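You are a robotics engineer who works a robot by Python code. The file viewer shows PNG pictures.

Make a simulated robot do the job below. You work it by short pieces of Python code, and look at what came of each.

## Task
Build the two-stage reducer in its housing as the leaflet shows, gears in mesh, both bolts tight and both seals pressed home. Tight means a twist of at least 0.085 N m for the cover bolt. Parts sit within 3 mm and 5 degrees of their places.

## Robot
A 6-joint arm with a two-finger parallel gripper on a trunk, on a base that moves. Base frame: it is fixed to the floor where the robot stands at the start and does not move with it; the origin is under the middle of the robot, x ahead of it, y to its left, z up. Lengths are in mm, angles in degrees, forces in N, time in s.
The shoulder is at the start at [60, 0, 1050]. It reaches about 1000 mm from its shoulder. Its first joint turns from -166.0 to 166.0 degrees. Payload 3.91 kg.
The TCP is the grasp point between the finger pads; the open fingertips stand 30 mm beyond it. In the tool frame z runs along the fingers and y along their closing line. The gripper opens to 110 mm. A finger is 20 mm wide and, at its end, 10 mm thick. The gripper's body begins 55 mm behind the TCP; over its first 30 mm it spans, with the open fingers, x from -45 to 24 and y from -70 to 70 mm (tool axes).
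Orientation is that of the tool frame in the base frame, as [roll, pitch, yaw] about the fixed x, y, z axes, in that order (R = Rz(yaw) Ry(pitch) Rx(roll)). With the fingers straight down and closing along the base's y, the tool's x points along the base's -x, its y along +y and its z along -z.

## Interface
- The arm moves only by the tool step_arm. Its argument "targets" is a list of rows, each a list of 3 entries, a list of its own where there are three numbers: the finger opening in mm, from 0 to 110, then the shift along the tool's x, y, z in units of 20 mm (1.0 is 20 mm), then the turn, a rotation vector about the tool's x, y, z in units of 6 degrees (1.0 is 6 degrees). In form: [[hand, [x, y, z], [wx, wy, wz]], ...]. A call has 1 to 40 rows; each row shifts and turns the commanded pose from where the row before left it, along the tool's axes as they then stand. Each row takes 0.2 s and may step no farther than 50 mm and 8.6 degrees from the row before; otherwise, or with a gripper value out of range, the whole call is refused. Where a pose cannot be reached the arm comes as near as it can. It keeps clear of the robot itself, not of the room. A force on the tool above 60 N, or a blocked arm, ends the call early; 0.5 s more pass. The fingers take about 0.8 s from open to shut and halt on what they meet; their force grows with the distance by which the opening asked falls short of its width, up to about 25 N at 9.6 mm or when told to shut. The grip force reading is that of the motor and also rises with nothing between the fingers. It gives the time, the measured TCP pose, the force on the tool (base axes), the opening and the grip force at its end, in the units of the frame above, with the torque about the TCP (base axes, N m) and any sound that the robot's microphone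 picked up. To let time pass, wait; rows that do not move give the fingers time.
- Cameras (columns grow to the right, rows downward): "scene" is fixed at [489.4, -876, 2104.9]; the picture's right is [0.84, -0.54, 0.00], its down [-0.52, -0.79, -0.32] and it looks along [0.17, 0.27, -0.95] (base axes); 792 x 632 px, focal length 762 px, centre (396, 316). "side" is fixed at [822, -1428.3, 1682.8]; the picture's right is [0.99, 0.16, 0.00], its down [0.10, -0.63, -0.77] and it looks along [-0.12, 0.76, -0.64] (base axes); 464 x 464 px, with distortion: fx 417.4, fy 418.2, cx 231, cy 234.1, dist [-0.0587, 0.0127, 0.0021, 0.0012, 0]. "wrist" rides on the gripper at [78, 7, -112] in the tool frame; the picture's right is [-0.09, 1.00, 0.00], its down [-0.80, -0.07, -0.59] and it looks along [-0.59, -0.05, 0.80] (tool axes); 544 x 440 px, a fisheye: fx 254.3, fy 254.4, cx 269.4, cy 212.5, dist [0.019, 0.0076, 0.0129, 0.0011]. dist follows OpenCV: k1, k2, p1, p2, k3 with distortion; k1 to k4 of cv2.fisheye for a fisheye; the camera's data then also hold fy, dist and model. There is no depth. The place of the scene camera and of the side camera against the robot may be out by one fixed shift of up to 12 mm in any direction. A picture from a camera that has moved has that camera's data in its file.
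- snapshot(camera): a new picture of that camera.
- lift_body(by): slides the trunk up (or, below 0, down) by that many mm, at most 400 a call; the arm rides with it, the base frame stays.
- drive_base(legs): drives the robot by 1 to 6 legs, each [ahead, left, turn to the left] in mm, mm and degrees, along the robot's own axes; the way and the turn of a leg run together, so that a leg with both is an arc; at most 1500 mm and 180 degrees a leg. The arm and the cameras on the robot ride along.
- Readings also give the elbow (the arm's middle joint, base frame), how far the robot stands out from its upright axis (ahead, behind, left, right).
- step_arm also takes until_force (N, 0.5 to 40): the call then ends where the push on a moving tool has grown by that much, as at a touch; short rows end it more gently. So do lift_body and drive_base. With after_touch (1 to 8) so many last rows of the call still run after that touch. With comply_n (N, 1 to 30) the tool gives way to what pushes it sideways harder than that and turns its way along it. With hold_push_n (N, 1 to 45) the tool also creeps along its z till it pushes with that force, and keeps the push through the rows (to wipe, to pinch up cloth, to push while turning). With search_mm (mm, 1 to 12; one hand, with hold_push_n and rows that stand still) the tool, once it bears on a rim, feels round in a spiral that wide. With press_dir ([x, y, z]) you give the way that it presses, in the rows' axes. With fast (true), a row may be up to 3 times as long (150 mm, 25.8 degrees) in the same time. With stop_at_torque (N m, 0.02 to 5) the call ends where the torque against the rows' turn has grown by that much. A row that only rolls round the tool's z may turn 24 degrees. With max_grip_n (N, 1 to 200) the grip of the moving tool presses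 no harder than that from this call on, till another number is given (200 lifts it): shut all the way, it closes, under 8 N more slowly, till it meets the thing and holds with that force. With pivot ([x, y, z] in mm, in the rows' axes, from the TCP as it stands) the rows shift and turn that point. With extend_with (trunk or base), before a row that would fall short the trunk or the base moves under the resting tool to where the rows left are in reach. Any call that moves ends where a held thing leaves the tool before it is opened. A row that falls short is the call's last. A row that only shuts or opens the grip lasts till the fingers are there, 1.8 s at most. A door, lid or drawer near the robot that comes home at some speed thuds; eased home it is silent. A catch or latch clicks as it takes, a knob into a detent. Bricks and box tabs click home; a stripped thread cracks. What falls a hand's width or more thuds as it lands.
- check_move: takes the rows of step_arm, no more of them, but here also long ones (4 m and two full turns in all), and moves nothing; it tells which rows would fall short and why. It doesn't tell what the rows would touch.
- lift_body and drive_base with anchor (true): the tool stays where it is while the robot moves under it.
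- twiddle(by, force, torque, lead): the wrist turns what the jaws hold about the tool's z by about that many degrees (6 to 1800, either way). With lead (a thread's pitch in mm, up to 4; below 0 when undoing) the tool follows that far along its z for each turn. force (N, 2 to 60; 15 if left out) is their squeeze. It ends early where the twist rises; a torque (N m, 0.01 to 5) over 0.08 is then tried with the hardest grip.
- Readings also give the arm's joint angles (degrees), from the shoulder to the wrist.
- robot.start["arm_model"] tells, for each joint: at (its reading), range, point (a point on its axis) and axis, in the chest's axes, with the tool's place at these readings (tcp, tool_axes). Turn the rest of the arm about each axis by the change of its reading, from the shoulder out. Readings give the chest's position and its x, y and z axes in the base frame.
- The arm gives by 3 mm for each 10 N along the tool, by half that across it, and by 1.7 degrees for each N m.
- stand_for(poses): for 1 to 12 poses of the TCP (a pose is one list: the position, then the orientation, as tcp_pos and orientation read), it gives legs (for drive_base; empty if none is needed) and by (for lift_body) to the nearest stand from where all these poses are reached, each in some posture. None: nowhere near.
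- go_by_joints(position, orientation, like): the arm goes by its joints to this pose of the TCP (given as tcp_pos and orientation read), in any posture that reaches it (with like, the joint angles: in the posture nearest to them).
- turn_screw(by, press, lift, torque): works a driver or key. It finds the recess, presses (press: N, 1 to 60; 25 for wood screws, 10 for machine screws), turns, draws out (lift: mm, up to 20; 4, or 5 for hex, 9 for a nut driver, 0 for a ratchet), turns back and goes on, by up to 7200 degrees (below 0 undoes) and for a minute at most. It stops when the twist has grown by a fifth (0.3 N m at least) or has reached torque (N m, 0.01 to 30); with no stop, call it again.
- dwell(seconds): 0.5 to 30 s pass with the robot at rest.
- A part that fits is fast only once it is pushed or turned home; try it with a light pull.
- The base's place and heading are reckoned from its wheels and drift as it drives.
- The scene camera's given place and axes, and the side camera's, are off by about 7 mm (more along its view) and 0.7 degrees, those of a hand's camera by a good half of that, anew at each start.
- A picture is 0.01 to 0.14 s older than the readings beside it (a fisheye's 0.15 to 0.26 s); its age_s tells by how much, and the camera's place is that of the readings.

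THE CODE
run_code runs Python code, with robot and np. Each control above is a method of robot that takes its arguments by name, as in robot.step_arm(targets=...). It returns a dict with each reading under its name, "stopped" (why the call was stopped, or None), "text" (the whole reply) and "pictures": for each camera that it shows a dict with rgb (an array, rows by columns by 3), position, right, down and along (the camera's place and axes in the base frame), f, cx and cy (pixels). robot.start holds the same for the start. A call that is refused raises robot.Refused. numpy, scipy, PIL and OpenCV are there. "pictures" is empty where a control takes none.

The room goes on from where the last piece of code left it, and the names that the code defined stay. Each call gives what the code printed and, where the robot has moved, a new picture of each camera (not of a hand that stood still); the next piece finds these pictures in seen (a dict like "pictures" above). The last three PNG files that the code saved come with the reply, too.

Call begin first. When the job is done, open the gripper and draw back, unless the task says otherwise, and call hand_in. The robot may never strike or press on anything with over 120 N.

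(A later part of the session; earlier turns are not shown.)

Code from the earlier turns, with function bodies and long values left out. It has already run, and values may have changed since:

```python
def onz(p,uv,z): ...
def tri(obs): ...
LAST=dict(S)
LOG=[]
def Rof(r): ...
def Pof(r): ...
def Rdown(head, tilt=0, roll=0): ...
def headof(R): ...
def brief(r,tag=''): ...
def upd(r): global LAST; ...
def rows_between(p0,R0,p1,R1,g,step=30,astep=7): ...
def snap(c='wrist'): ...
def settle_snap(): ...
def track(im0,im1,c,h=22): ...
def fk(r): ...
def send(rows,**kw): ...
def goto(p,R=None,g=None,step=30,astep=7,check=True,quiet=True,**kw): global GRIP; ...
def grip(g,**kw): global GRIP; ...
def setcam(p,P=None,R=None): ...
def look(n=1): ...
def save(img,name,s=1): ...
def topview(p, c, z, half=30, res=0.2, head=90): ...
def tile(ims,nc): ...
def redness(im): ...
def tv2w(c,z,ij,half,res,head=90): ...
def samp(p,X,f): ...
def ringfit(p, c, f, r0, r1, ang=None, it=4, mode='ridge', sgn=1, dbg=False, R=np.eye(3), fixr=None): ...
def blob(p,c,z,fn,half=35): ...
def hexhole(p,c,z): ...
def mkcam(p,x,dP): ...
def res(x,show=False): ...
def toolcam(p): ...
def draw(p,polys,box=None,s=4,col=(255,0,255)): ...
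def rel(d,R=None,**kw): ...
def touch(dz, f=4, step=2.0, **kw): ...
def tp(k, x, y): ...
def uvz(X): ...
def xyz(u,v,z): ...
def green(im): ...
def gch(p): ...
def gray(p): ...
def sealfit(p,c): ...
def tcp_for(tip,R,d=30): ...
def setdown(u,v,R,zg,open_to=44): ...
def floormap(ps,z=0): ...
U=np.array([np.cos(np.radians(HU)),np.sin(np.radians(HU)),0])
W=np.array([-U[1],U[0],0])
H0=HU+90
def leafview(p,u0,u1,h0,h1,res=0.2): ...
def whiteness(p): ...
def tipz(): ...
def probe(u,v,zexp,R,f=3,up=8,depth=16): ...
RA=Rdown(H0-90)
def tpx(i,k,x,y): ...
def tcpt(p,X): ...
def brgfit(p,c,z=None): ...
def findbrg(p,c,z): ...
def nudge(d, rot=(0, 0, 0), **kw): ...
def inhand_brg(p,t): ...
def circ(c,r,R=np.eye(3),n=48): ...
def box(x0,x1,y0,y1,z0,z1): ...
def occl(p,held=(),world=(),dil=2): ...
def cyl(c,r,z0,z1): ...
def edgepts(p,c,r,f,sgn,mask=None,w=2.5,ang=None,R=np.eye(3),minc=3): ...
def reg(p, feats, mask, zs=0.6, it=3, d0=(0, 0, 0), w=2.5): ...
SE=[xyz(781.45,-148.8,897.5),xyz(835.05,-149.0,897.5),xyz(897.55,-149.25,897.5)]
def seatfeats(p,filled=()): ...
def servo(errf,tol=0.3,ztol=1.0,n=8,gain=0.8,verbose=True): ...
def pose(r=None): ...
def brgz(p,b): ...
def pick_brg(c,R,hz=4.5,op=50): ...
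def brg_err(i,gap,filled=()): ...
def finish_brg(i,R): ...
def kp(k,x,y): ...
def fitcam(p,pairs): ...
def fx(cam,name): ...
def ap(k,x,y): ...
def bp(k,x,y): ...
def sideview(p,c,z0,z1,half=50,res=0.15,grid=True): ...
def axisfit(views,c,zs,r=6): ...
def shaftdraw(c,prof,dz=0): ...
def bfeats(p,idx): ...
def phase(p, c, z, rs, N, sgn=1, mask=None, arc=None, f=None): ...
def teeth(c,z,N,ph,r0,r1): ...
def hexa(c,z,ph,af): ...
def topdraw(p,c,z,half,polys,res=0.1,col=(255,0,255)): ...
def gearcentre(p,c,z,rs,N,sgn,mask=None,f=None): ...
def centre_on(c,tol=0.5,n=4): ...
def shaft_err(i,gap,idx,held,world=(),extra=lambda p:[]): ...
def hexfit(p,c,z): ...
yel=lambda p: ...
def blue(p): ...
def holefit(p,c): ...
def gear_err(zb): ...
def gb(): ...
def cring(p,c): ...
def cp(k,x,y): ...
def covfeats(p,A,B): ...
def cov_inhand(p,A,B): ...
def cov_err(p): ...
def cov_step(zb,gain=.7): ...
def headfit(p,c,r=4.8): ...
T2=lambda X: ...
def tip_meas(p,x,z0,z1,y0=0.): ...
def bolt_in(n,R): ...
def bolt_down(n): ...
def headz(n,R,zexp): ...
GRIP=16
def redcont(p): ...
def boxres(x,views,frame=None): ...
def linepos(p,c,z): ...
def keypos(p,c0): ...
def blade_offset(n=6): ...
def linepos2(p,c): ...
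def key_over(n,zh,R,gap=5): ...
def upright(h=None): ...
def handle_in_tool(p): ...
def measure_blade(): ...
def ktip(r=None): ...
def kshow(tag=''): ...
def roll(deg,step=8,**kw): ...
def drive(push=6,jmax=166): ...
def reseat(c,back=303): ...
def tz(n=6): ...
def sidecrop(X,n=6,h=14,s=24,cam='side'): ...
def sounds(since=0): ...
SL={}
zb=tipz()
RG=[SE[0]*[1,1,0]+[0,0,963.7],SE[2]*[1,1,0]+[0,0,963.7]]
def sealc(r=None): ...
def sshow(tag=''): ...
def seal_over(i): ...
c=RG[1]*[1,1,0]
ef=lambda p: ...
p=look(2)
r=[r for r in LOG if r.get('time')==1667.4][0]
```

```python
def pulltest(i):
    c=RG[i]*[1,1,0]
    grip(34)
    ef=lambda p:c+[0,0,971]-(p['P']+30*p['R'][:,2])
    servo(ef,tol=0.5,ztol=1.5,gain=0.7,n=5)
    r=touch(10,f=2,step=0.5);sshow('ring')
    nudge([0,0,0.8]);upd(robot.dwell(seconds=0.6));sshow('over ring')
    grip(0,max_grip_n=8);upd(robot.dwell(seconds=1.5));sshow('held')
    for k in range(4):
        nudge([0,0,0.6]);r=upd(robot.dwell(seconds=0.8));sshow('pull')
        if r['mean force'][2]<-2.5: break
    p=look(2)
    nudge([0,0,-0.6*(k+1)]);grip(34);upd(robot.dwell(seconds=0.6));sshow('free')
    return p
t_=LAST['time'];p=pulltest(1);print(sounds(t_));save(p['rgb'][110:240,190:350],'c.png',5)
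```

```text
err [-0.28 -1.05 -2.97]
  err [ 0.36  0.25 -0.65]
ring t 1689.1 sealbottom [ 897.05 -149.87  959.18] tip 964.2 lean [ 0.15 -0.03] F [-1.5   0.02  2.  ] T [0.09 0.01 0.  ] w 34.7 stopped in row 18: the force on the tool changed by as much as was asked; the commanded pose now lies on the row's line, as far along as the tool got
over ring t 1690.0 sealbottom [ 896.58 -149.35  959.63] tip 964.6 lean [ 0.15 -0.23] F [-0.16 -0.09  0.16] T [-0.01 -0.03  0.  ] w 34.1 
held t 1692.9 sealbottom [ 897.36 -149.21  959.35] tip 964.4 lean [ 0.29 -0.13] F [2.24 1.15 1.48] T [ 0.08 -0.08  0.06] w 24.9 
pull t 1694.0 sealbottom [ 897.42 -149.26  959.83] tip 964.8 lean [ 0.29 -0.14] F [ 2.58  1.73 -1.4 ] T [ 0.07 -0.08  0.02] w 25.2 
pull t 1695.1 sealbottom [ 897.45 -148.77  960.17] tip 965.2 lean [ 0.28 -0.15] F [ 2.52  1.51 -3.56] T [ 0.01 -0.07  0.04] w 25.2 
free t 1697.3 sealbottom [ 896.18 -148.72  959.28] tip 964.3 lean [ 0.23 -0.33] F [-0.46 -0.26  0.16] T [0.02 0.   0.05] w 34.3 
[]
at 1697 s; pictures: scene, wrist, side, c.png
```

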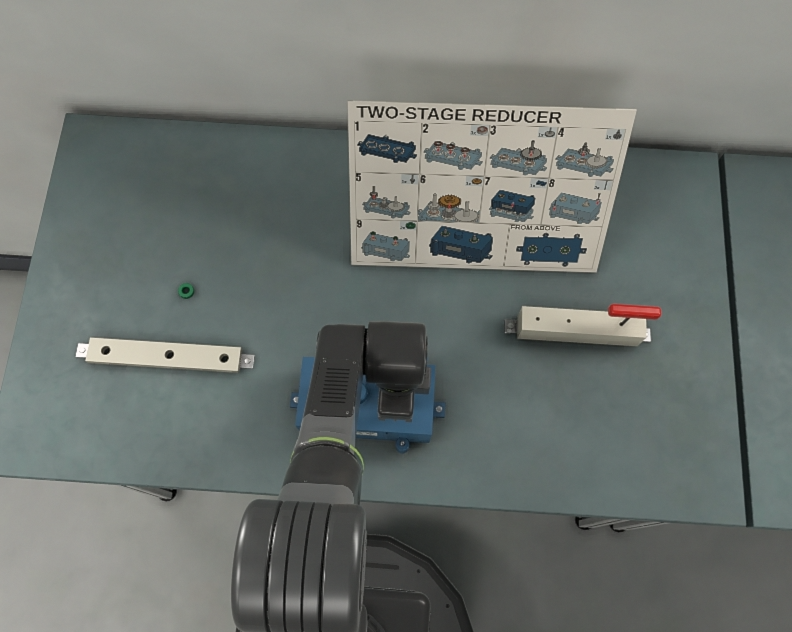

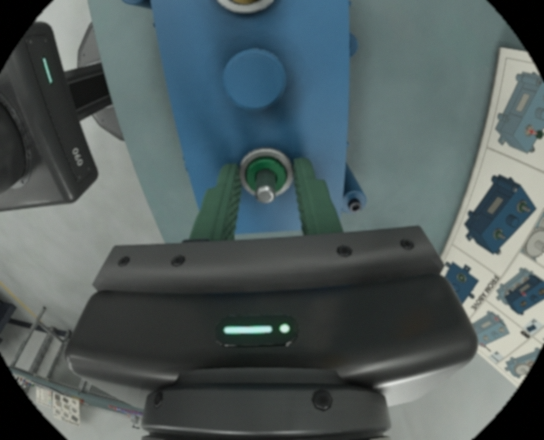

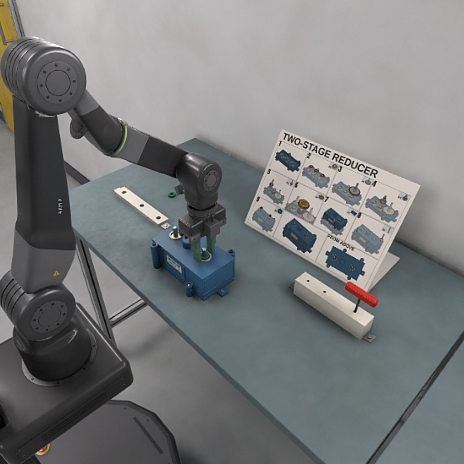

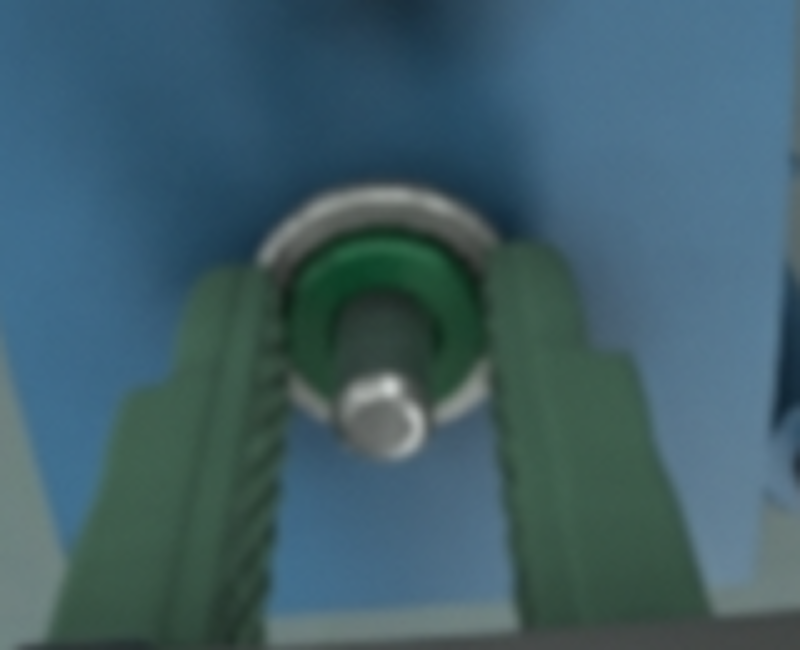

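```python
def press_seal(i,fmax=20):
    c=RG[i]*[1,1,0]
    goto(c+[0,0,1004],RA,step=4)
    ef=lambda p:c+[0,0,973]-(p['P']+30*p['R'][:,2])
    servo(ef,tol=0.6,ztol=1.5,gain=0.7,n=5)
    grip(15.5,max_grip_n=15);upd(robot.dwell(seconds=0.7));sshow('shut')
    r=touch(10,f=2,step=0.5);sshow('touch')
    for k in range(12):
        nudge([0,0,-1.8]);r=upd(robot.dwell(seconds=0.6));sshow()
        if r['mean force'][2]>fmax: break
    n=int((1.8*(k+1)+5)/2);send([[GRIP,[0,0,-2/20],[0,0,0]]]*n);upd(robot.dwell(seconds=0.6));sshow('up')
t_=LAST['time'];press_seal(1,18);print(sounds(t_))
grip(42);P,_=pose();goto(P*[1,1,0]+[0,0,1030],RA,step=8);goto(P*[1,1,0]+[0,0,1070],RA)
goto(SL['b']*[1,1,0]+[0,0,1070],RA);goto(SL['b']*[1,1,0]+[0,0,930],RA,step=20)
p=look(3);f=sealfit(p,SL['b']*[1,1,0]+[0,0,889.1]);SL['b']=f[0];print(uvz(f[0]),f[1:],tcpt(p,f[0]))
save(topdraw(p,SL['b'],889.1,22,[circ(SL['b'],13),circ(SL['b'],6.25)]),'b.png',1.5)
```

```text
err [-1.15  0.8  -0.77]
  err [ 0.19 -0.16 -0.39]
shut t 1701.5 sealbottom [ 897.73 -148.94  969.02] tip 974.0 lean [-0.26 -0.03] F [ 0.12 -0.03  0.14] T [ 0.02  0.01 -0.01] w 16.3 
touch t 1704.8 sealbottom [ 896.74 -148.76  963.57] tip 968.6 lean [-0.25  0.07] F [-0.76  1.05  1.9 ] T [ 0.04  0.02 -0.01] w 16.3 stopped in row 14: the force on the tool changed by as much as was asked; the commanded pose now lies on the row's line, as far along as the tool got
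 t 1705.9 sealbottom [ 896.08 -148.74  963.09] tip 968.1 lean [-0.24  0.08] F [-0.52  0.92  6.53] T [0. 0. 0.] w 16.3 
 t 1706.8 sealbottom [ 896.06 -148.85  963.17] tip 968.2 lean [-0.24  0.09] F [-0.73  0.88  9.22] T [-0.02  0.01 -0.01] w 16.3 
 t 1707.7 sealbottom [ 896.02 -148.34  963.64] tip 968.6 lean [-0.24  0.21] F [-0.94  0.23 14.56] T [-0.05 -0.01 -0.03] w 16.3 
 t 1708.7 sealbottom [ 895.97 -148.71  963.15] tip 968.1 lean [-0.24  0.12] F [-0.83  0.41 19.56] T [-0.05 -0.03 -0.04] w 16.3 
up t 1710.8 sealbottom [ 896.24 -148.69  967.89] tip 972.9 lean [-0.26 -0.03] F [-0.25  0.03  0.27] T [0.   0.01 0.01] w 16.3 
[]
[526.92  26.39 889.1 ] (np.float64(6.27896844227639), 0.09984329465327102) [ 2.64 -0.93 40.55]
at 1720 s; pictures: scene, wrist, side, b.png
```

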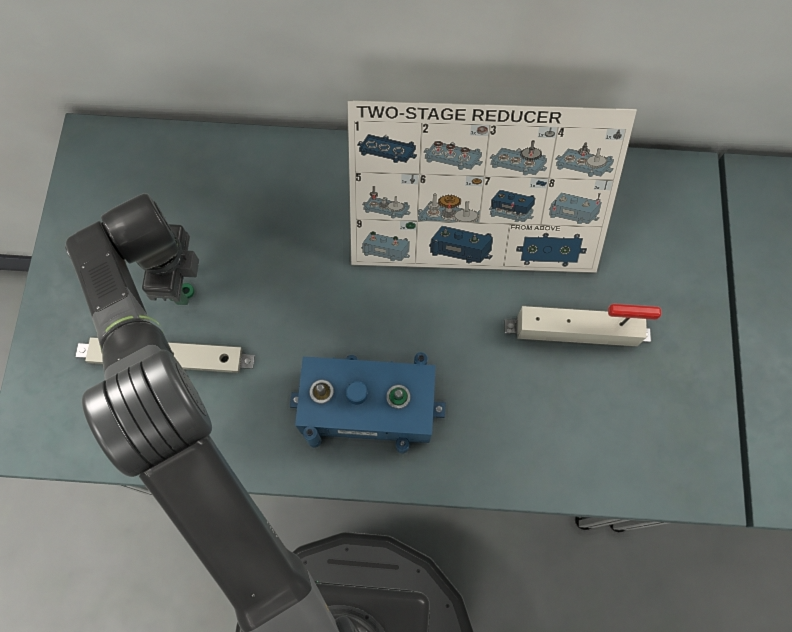

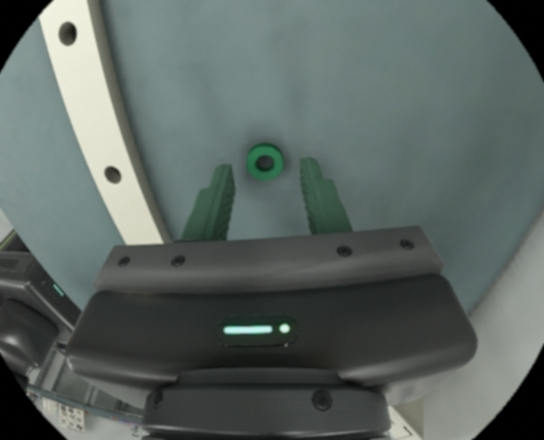

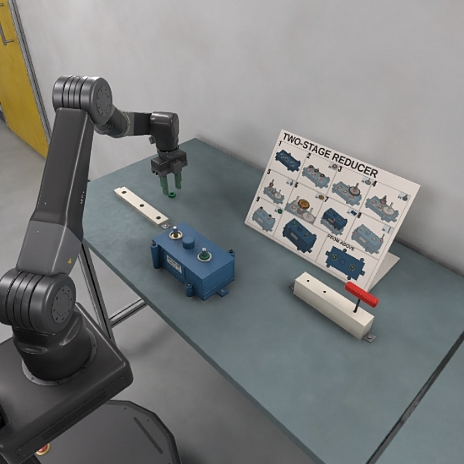

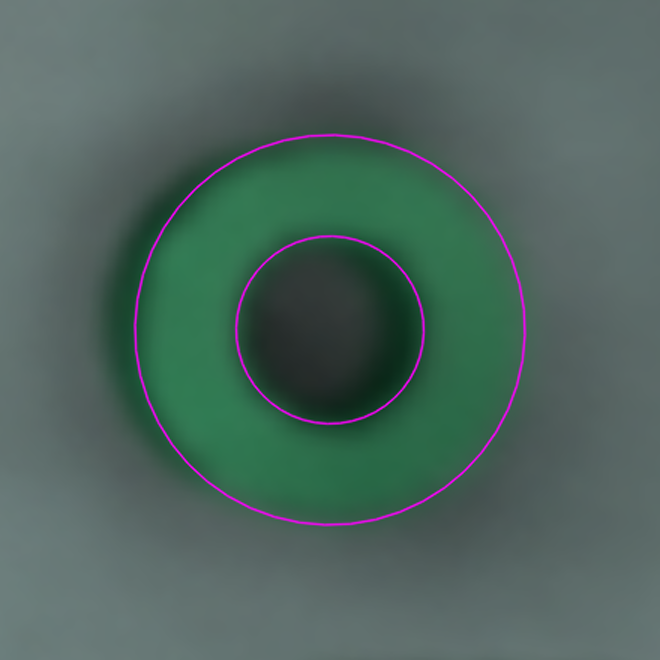

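```python
goto(SL['b']*[1,1,0]+[0,0,918],RA,step=4)
ef=lambda p:(sealfit(p,SL['b'])[0]*[1,1,0]+[0,0,zb+4.3])-(p['P']+30*p['R'][:,2])
p,e=servo(ef,tol=0.5,ztol=0.6,gain=0.6,n=7)
print(tcpt(p,sealfit(p,SL['b'])[0]),tipz())
grip(32);r=grip(0,max_grip_n=15);r=upd(robot.dwell(seconds=0.7));brief(r)
p=look(3);f=sealfit(p,SL['b']);HS=tcpt(p,f[0]);print(HS,f[1:])
rel([0,0,15],step=4);rel([0,0,40],step=15)
p=look(3);tc=toolcam(p);brief(LAST);HS=HS+[0.3,0,0]
save(draw(tc,[circ(HS,13),circ(HS,6.3),circ(HS+[0,0,9],13)],(210,130,330,220),8),'b.png')
```

```text
err [ 0.01 -0.96 -4.04]
  err [ 0.71  0.2  -1.79]
  err [ 0.19  0.16 -0.08]
[-0.17  0.15 25.51] 884.6099874997451
 t 1725.9 p [442.4, -288.8, 914.9] head -35.8 zax [-0.3  0.2] F [0.4, -0.8, 0.7] T [0.01, -0.01, -0.02] w 24.2 g 14.2   
[-1.01  0.19 25.58] (np.float64(6.579690135402271), 0.1304507577584837)
 t 1729.1 p [441.3, -288.0, 968.8] head -35.8 zax [-0.3  0.2] F [0.7, 0.1, -0.2] T [0.02, -0.01, -0.02] w 24.2 g 14.1
at 1729 s; pictures: scene, wrist, side, b.png
```

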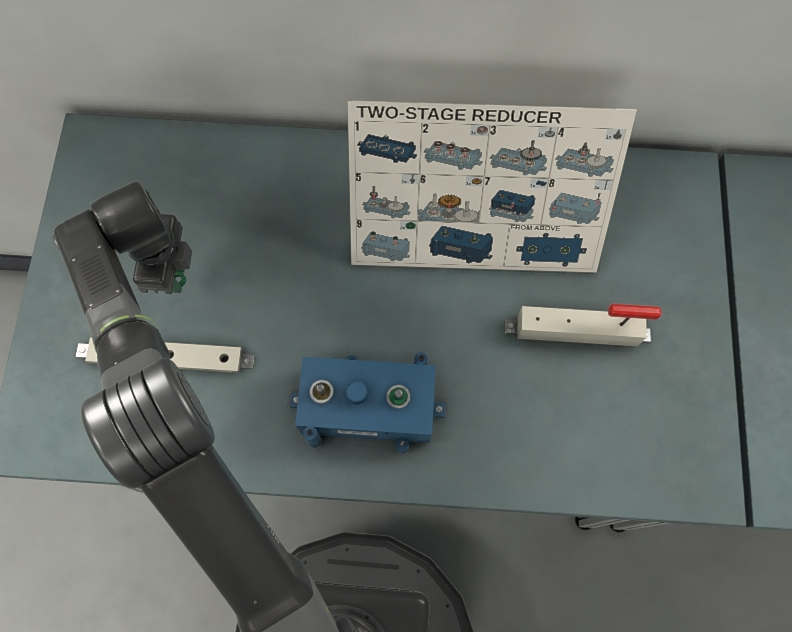

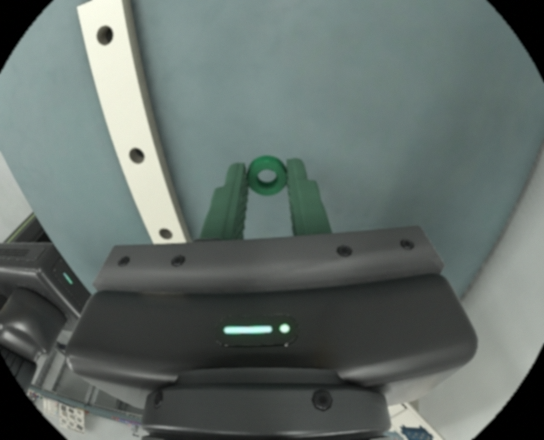

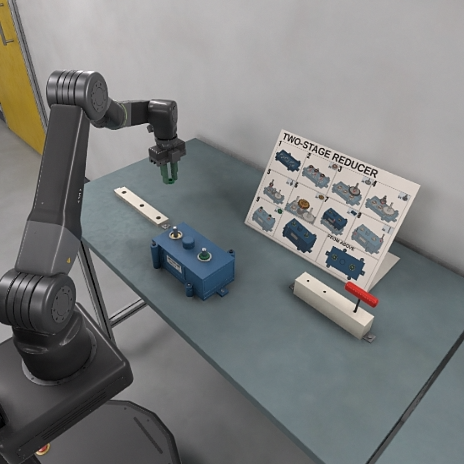

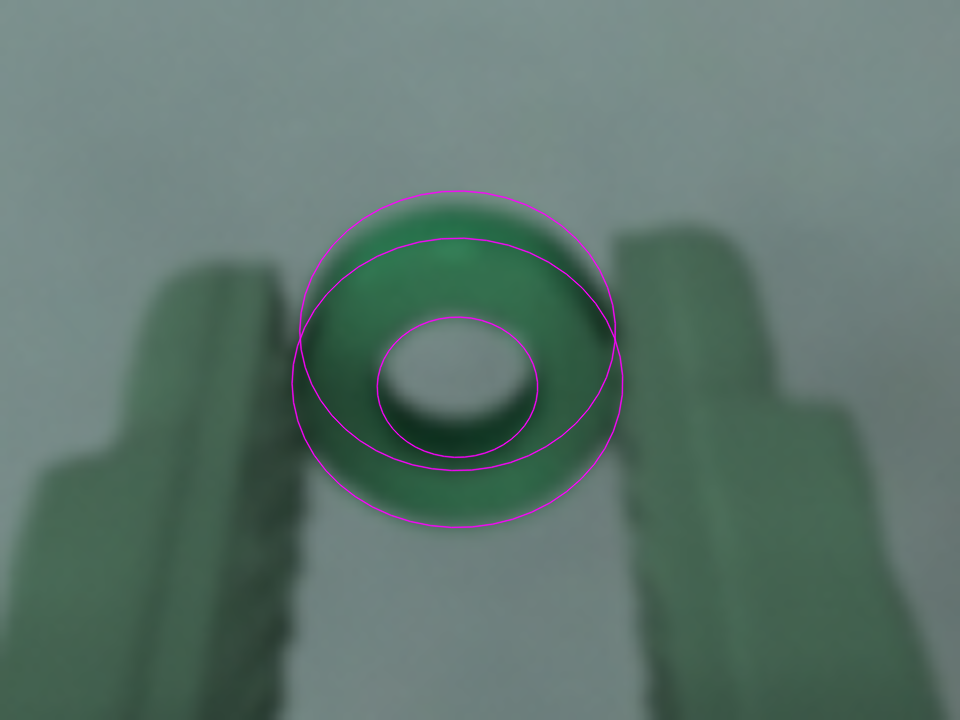

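```python
P,_=pose();goto(P*[1,1,0]+[0,0,1075],RA)
goto(SE[0]*[1,1,0]+76*U+7*W+[0,0,1075],RA);goto(SE[0]*[1,1,0]+76*U+7*W+[0,0,1045],RA,step=10)
pB=look(3)
goto(SE[0]*[1,1,0]+30*U+[0,0,1042],RA,step=10);pA=look(3)
heldS=[np.vstack([circ(HS,13.5),circ(HS+[0,0,9],13.5)])]
for q in (pA,pB):
    mk=occl(q,heldS,[cyl(SE[0],6.5,960,992)]);d=reg(q,covfeats(q,*RG)[:1],mk,zs=0.1);print(uvz(d[0]),d[1:])
save(tile([topdraw(q,RG[0],991,24,[circ(RG[0],17.75),circ(RG[0]*[1,1,0]+[0,0,991],3.6),circ(RG[0]*[1,1,0]+[0,0,987],6)]) for q in (pA,pB)],2),'b.png',1.6)
```

```text
[-0.4  -0.09  0.02] (69, 0.1424244298225119)
[0.08 0.25 0.02] (72, 0.08637336184709987)
at 1737 s; pictures: scene, wrist, side, b.png
```

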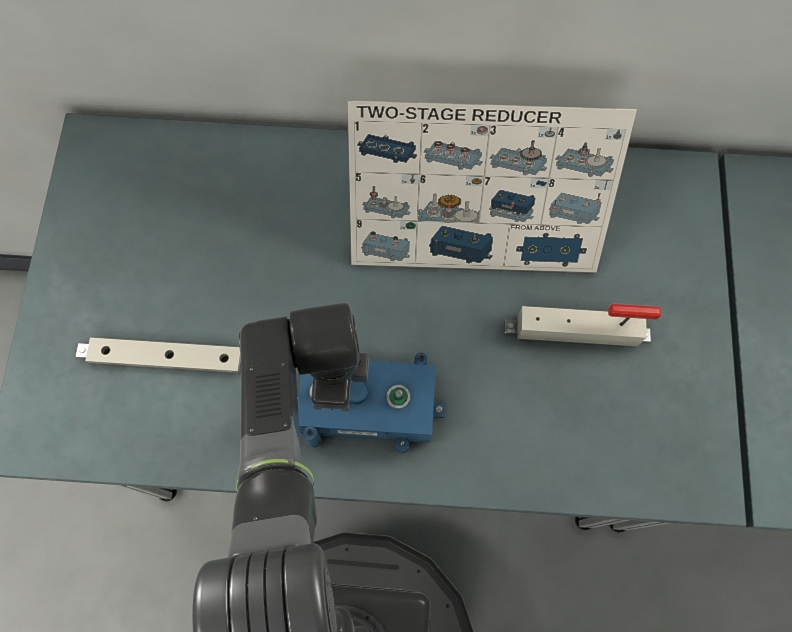

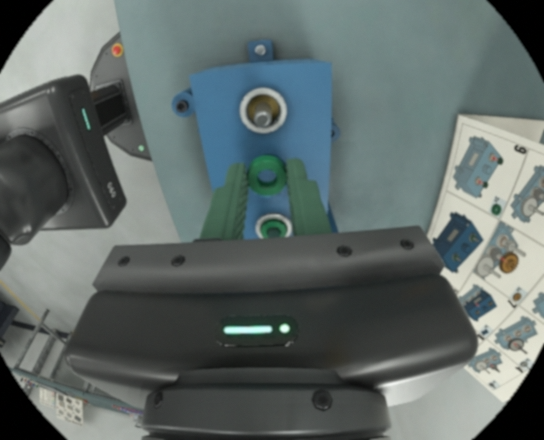

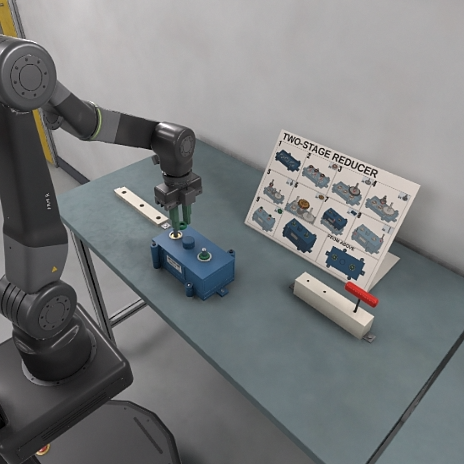

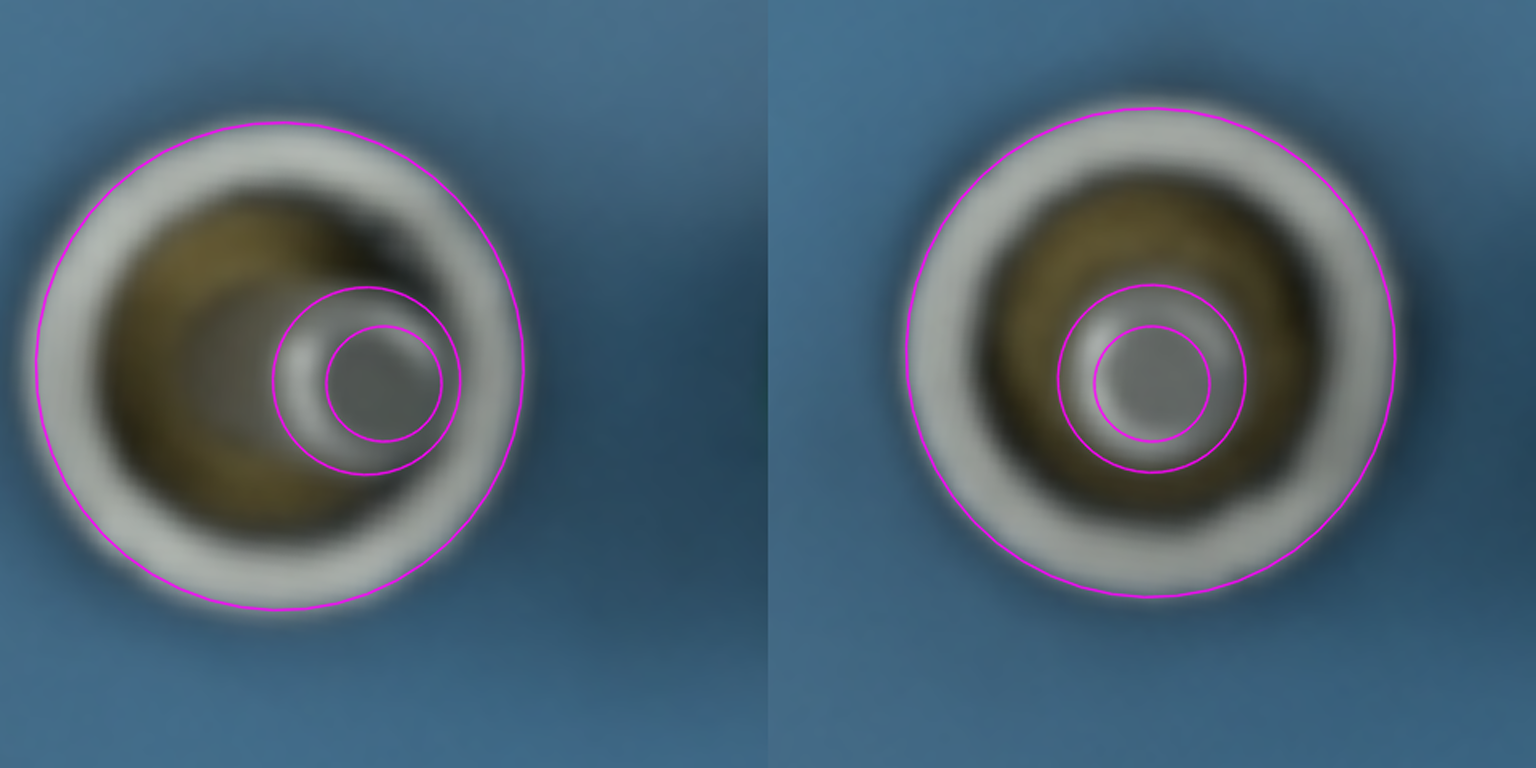

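```python
t_=LAST['time']
p,e=seal_over(0);sshow()
r=touch(14,f=3,step=1.);sshow('down');upd(robot.dwell(seconds=0.6));sshow()
p=look(2);save(p['rgb'][110:240,190:350],'b.png',5)
if not r['stopped']:
    e=(RG[0]-sealc())*[1,1,0]
    if np.linalg.norm(e)>0.6: nudge(e*0.7)
    r=touch(24,f=4,step=1.);sshow('down');upd(robot.dwell(seconds=1));sshow()
    p=look(2);save(p['rgb'][110:240,190:350],'c.png',5)
print(sounds(t_))
```

```text
err [-0.2  -0.53 -5.62]
  err [-1.3   0.96 -1.86]
  err [ 0.67 -0.41 -0.94]
  err [0.09 0.64 0.02]
  err [ 0.65 -0.16 -0.  ]
 t 1743.2 sealbottom [ 781.1  -148.49  994.  ] tip 998.6 lean [ 0.28 -0.05] F [ 0.42 -0.05  0.31] T [ 0.04  0.   -0.01] w 24.2 
down t 1745.9 sealbottom [ 781.92 -148.2   985.58] tip 990.2 lean [ 0.28 -0.04] F [-0.83  0.63 -1.1 ] T [-0.01  0.    0.02] w 24.2 stopped in row 11: the force on the tool changed by as much as was asked; the commanded pose now lies on the row's line, as far along as the tool got
 t 1746.5 sealbottom [ 781.49 -148.59  985.63] tip 990.2 lean [ 0.3  -0.14] F [0.04 0.   0.31] T [ 0.01 -0.   -0.04] w 24.2 
[]
at 1747 s; pictures: scene, wrist, side, b.png
```

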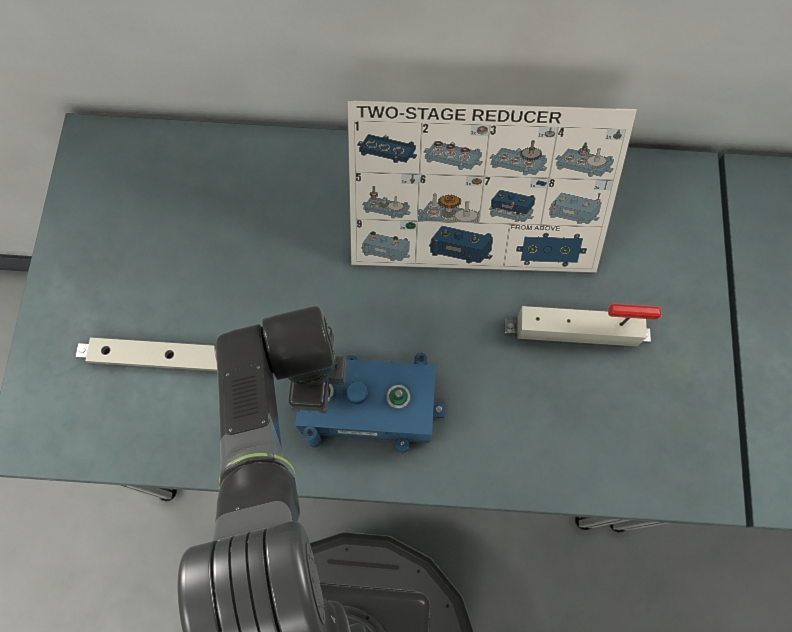

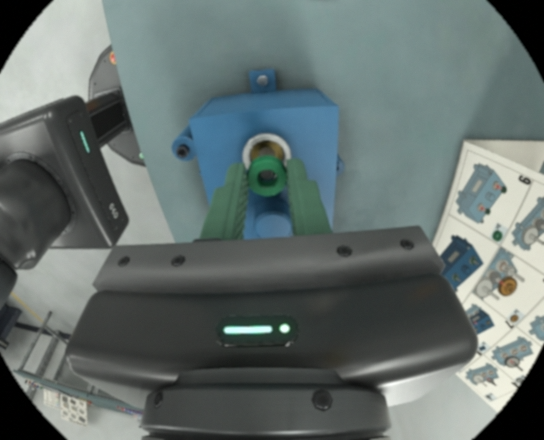

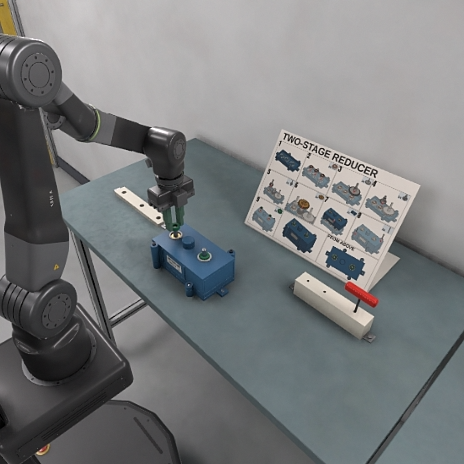

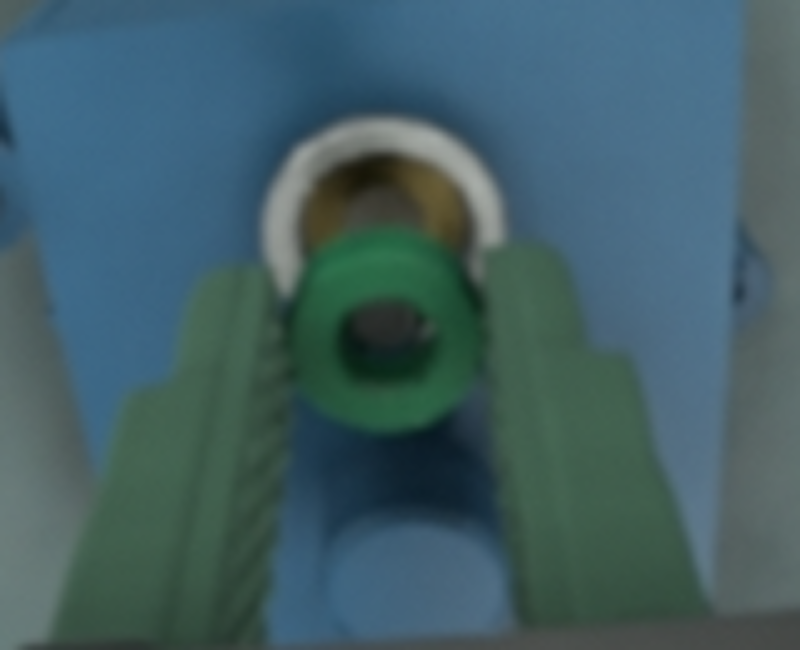

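```python
r=touch(10,f=4,step=1.);sshow('down');upd(robot.dwell(seconds=0.6));sshow()
p=look(2);save(p['rgb'][110:240,190:350],'b.png',5)
if not r['stopped']:
    e=(RG[0]-sealc())*[1,1,0]
    if np.linalg.norm(e)>0.6: nudge(e*0.7)
    r=touch(20,f=4,step=1.);sshow('down');upd(robot.dwell(seconds=1));sshow()
    p=look(2);save(p['rgb'][110:240,190:350],'c.png',5)
print(sounds(t_))
```

```text
down t 1749.3 sealbottom [ 781.96 -148.39  976.42] tip 981.0 lean [ 0.2  -0.07] F [-1.9  -0.27  1.1 ] T [-0.02  0.05 -0.01] w 24.2 
 t 1749.9 sealbottom [ 781.44 -148.58  975.87] tip 980.4 lean [ 0.23 -0.17] F [-1.51 -0.06  0.61] T [0.02 0.06 0.02] w 24.2 
down t 1754.3 sealbottom [ 780.87 -148.15  960.84] tip 965.4 lean [ 0.15 -0.19] F [-1.57 -0.9  -1.6 ] T [-0.01  0.08  0.  ] w 24.2 stopped in row 17: the force on the tool changed by as much as was asked; the commanded pose now lies on the row's line, as far along as the tool got
 t 1755.3 sealbottom [ 780.91 -148.22  961.6 ] tip 966.2 lean [ 0.09 -0.01] F [-2.32 -0.48 -1.11] T [-0.03  0.11  0.01] w 24.2 
[]
at 1756 s; pictures: scene, wrist, side, b.png, c.png
```

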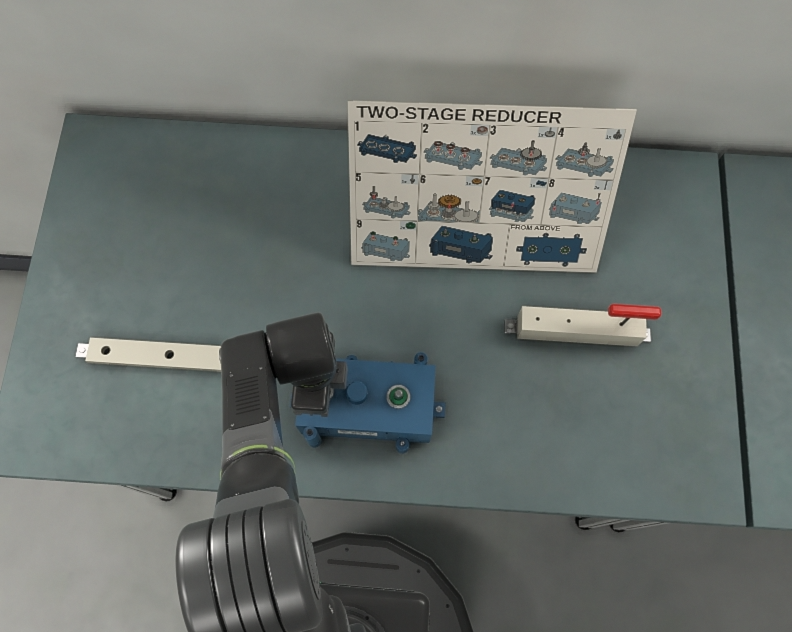

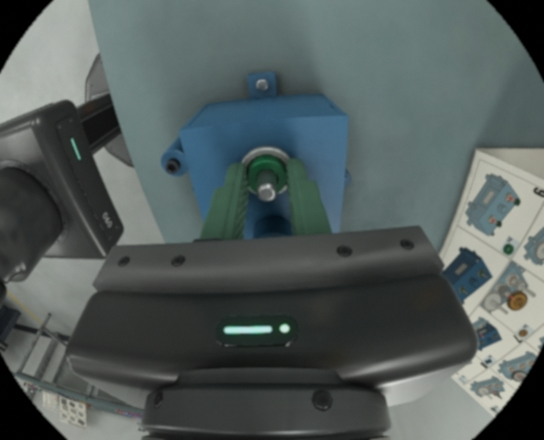

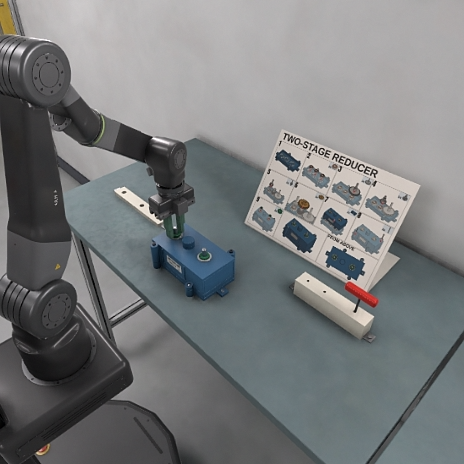

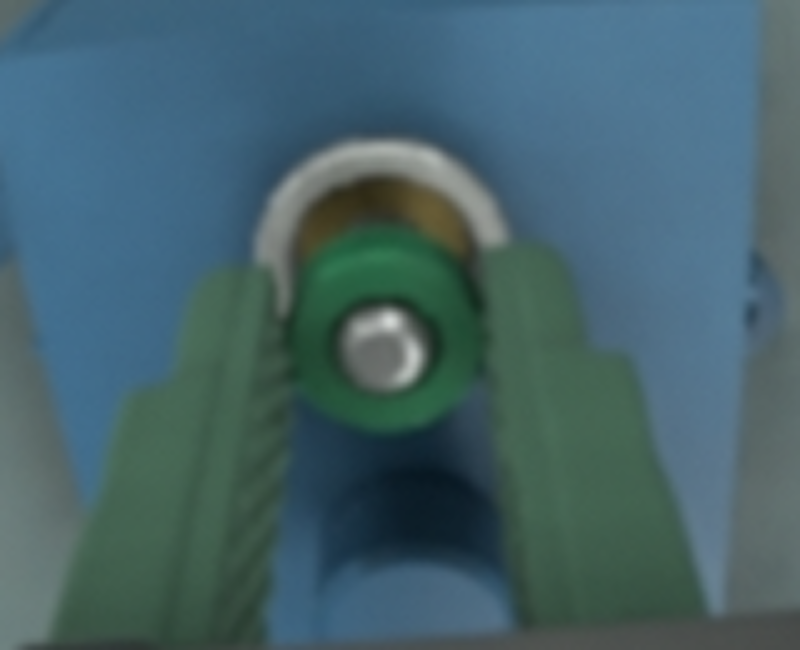

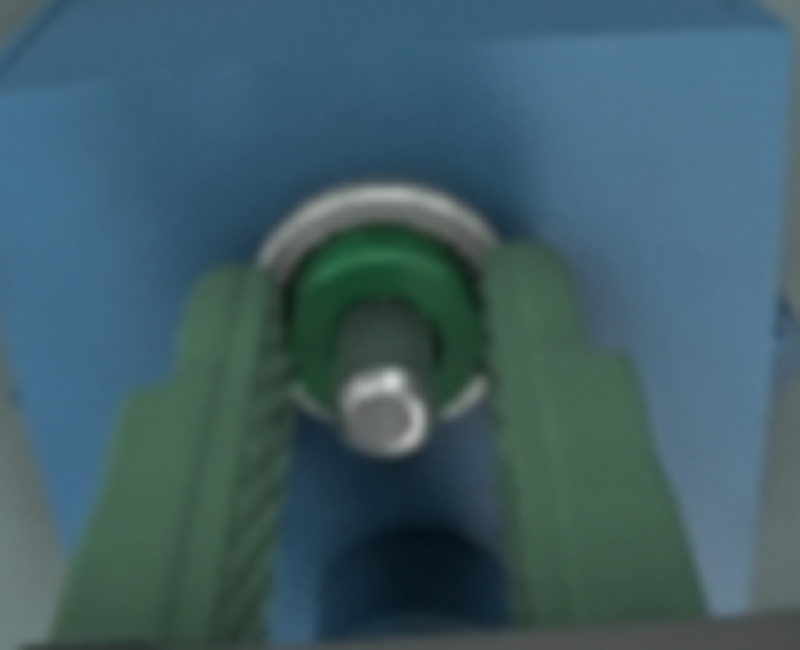

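```python
grip(34);upd(robot.dwell(seconds=0.6));sshow('open')
p=look(2);save(p['rgb'][110:240,190:350],'b.png',5)
press_seal(0,30);print(sounds(t_))
p=look(2);save(p['rgb'][110:240,190:350],'c.png',5)
```

```text
open t 1757.2 sealbottom [ 781.9  -149.06  962.  ] tip 966.6 lean [ 0.22 -0.17] F [ 0.19  0.2  -0.14] T [ 0.02 -0.02  0.02] w 33.6 
  err [-0.05 -0.09 -1.08]
shut t 1761.1 sealbottom [ 781.42 -147.92  969.16] tip 973.7 lean [-0.21  0.12] F [-0.46 -0.14  0.23] T [ 0.   -0.02 -0.05] w 15.5 
touch t 1764.7 sealbottom [ 781.98 -146.89  964.35] tip 968.9 lean [-0.13  0.14] F [0.29 0.96 0.1 ] T [ 0.04 -0.01  0.01] w 15.5 stopped in row 16: the force on the tool changed by as much as was asked; the commanded pose now lies on the row's line, as far along as the tool got
 t 1765.8 sealbottom [ 781.58 -147.63  963.54] tip 968.1 lean [-0.1   0.06] F [0.51 0.33 6.68] T [ 0.   -0.04  0.  ] w 15.3 
 t 1766.7 sealbottom [ 781.47 -147.18  963.99] tip 968.6 lean [-0.14  0.17] F [0.78 0.83 9.73] T [-0.08 -0.04  0.03] w 15.3 
 t 1767.7 sealbottom [ 781.98 -147.21  964.06] tip 968.6 lean [-0.14  0.18] F [ 0.83  0.66 14.18] T [-0.09 -0.    0.02] w 15.3 
 t 1768.7 sealbottom [ 782.1  -147.58  963.62] tip 968.2 lean [-0.11  0.1 ] F [ 0.71  0.35 19.51] T [-0.14 -0.05 -0.01] w 15.3 
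 t 1769.7 sealbottom [ 781.6  -146.99  963.92] tip 968.5 lean [-0.31  0.26] F [-1.02 -0.05 24.46] T [-0.21  0.02  0.02] w 15.3 
 t 1770.7 sealbottom [ 781.84 -146.81  964.12] tip 968.7 lean [-0.17  0.31] F [ 1.07  0.01 26.7 ] T [-0.18 -0.04  0.02] w 15.3 
 t 1771.7 sealbottom [ 781.95 -146.82  964.15] tip 968.7 lean [-0.27  0.4 ] F [-1.05 -0.46 31.65] T [-0.23  0.03 -0.03] w 15.3 
up t 1774.2 sealbottom [ 781.73 -147.99  967.62] tip 972.2 lean [-0.16  0.23] F [0.02 0.08 0.01] T [ 0.01 -0.01  0.02] w 15.4 
[(1764.7, 'heard: snap')]
at 1775 s; pictures: scene, wrist, side, b.png, c.png
```

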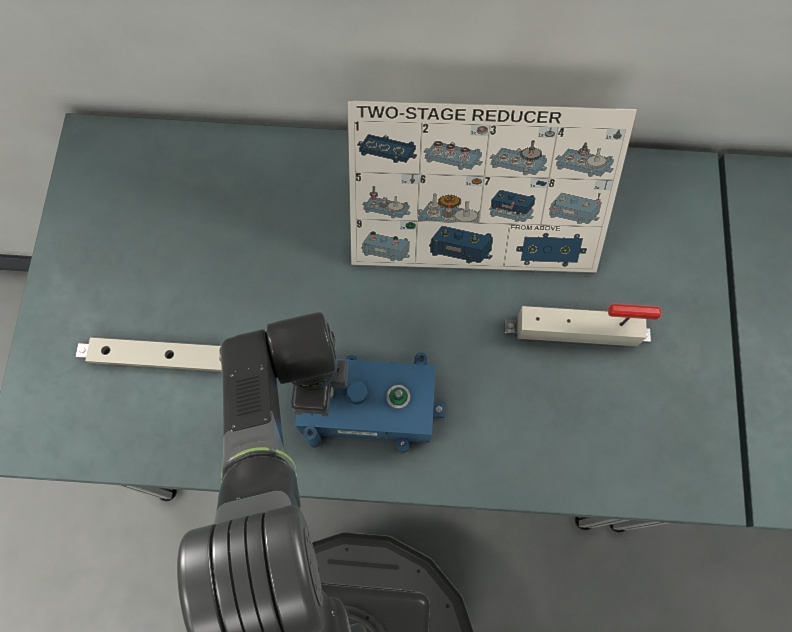

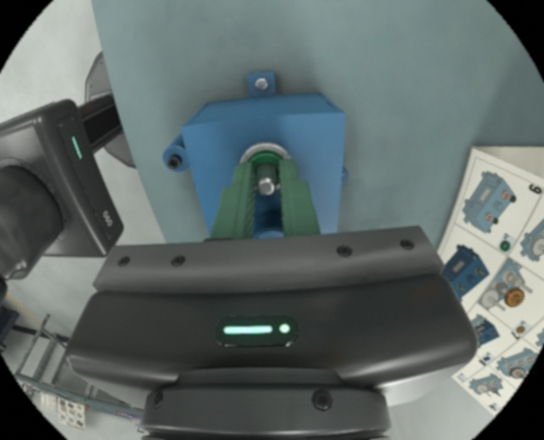

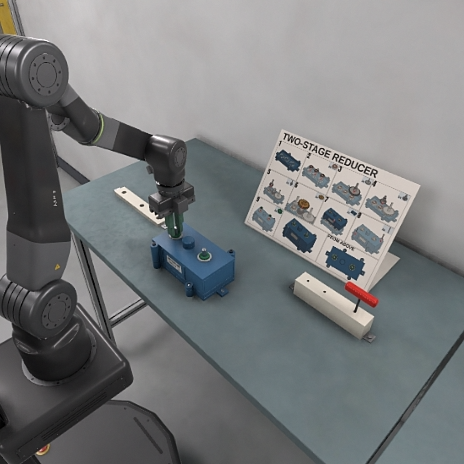

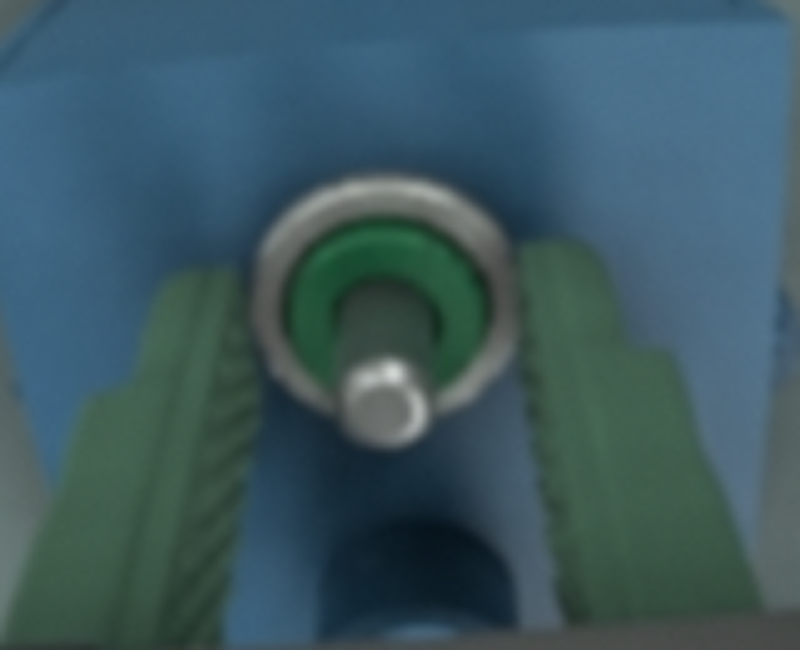

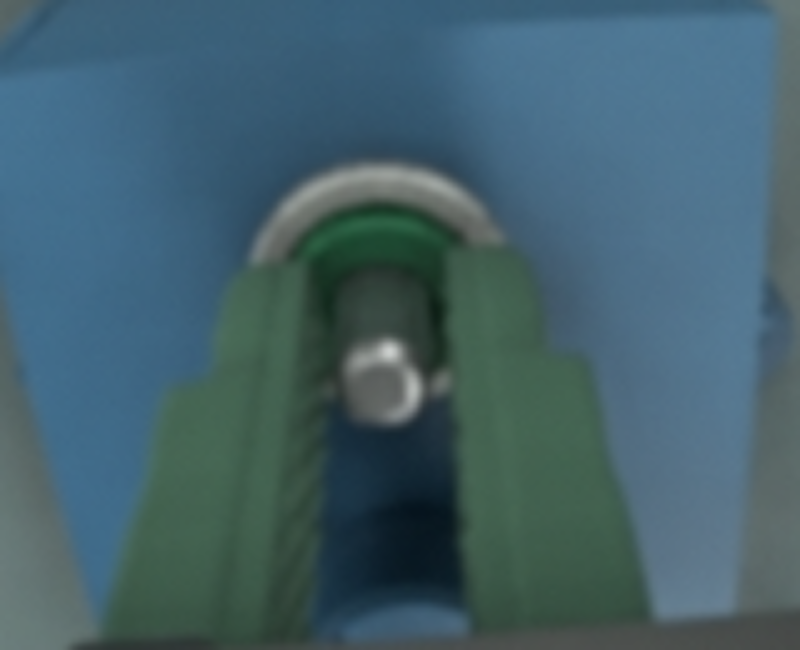

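```python
t_=LAST['time'];p=pulltest(0);press_seal(0,15);print(sounds(t_))
grip(50,max_grip_n=200);P,_=pose();goto(P*[1,1,0]+[0,0,1030],RA,step=8);goto(P*[1,1,0]+[0,0,1075],RA)
goto(xyz(845,-110,1060),Rdown(H0));pf=look(3);save(pf['rgb'][20:240,110:430],'a.png',4)
```

```text
err [ 0.52 -0.61 -1.26]
  err [ 0.23 -0.08  0.13]
ring t 1780.7 sealbottom [ 781.7  -148.11  959.29] tip 963.9 lean [-0.13  0.14] F [0.35 0.37 0.1 ] T [ 0.02 -0.03  0.04] w 33.8 stopped in row 15: the force on the tool changed by as much as was asked; the commanded pose now lies on the row's line, as far along as the tool got
over ring t 1782.0 sealbottom [ 781.83 -147.98  960.49] tip 965.1 lean [-0.13  0.14] F [-0.13  0.03 -0.42] T [ 0.01 -0.   -0.01] w 33.8 
held t 1784.6 sealbottom [ 781.96 -148.62  960.36] tip 964.9 lean [-0.05 -0.13] F [ 0.94 -2.01  1.05] T [-0.04 -0.03 -0.02] w 24.7 
pull t 1785.7 sealbottom [ 782.03 -148.77  960.29] tip 964.9 lean [-0.02 -0.24] F [ 1.05 -2.46  0.21] T [-0.07 -0.02 -0.04] w 24.7 
pull t 1787.0 sealbottom [ 781.98 -148.7   960.27] tip 964.9 lean [-0.01 -0.24] F [ 0.56 -2.37 -3.04] T [-0.07 -0.06 -0.05] w 24.7 
free t 1789.2 sealbottom [ 782.32 -147.74  960.23] tip 964.8 lean [-0.01  0.28] F [0.4  0.08 0.02] T [0.02 0.01 0.  ] w 33.9 
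  err [-0.04  0.16 -0.74]
shut t 1792.4 sealbottom [ 782.36 -148.59  969.92] tip 974.5 lean [ 0.06 -0.22] F [ 0.19 -0.14  0.09] T [0.   0.01 0.03] w 15.6 
touch t 1795.7 sealbottom [ 781.9  -148.37  964.08] tip 968.7 lean [ 0.11 -0.1 ] F [0.82 0.23 2.1 ] T [ 0.02  0.   -0.03] w 15.7 stopped in row 14: the force on the tool changed by as much as was asked; the commanded pose now lies on the row's line, as far along as the tool got
 t 1796.7 sealbottom [ 782.05 -148.78  963.76] tip 968.3 lean [ 0.11 -0.09] F [1.11 0.88 3.82] T [ 0.01 -0.04 -0.03] w 15.6 
 t 1797.7 sealbottom [ 782.03 -148.7   963.87] tip 968.5 lean [0.07 0.02] F [1.02 0.62 9.18] T [ 0.01 -0.03  0.02] w 15.6 
 t 1798.6 sealbottom [ 781.8  -148.12  964.31] tip 968.9 lean [0.04 0.12] F [ 1.26  0.46 11.99] T [ 0.01 -0.02 -0.03] w 15.6 
 t 1799.6 sealbottom [ 781.83 -148.54  963.81] tip 968.4 lean [0.07 0.05] F [ 0.97  0.1  17.21] T [ 0.01 -0.06  0.01] w 15.6 
up t 1801.7 sealbottom [ 782.32 -148.69  969.37] tip 974.0 lean [ 0.03 -0.12] F [-0.    0.21  0.23] T [ 0.    0.01 -0.02] w 15.8 
[]
at 1808 s; pictures: scene, wrist, side, a.png
```

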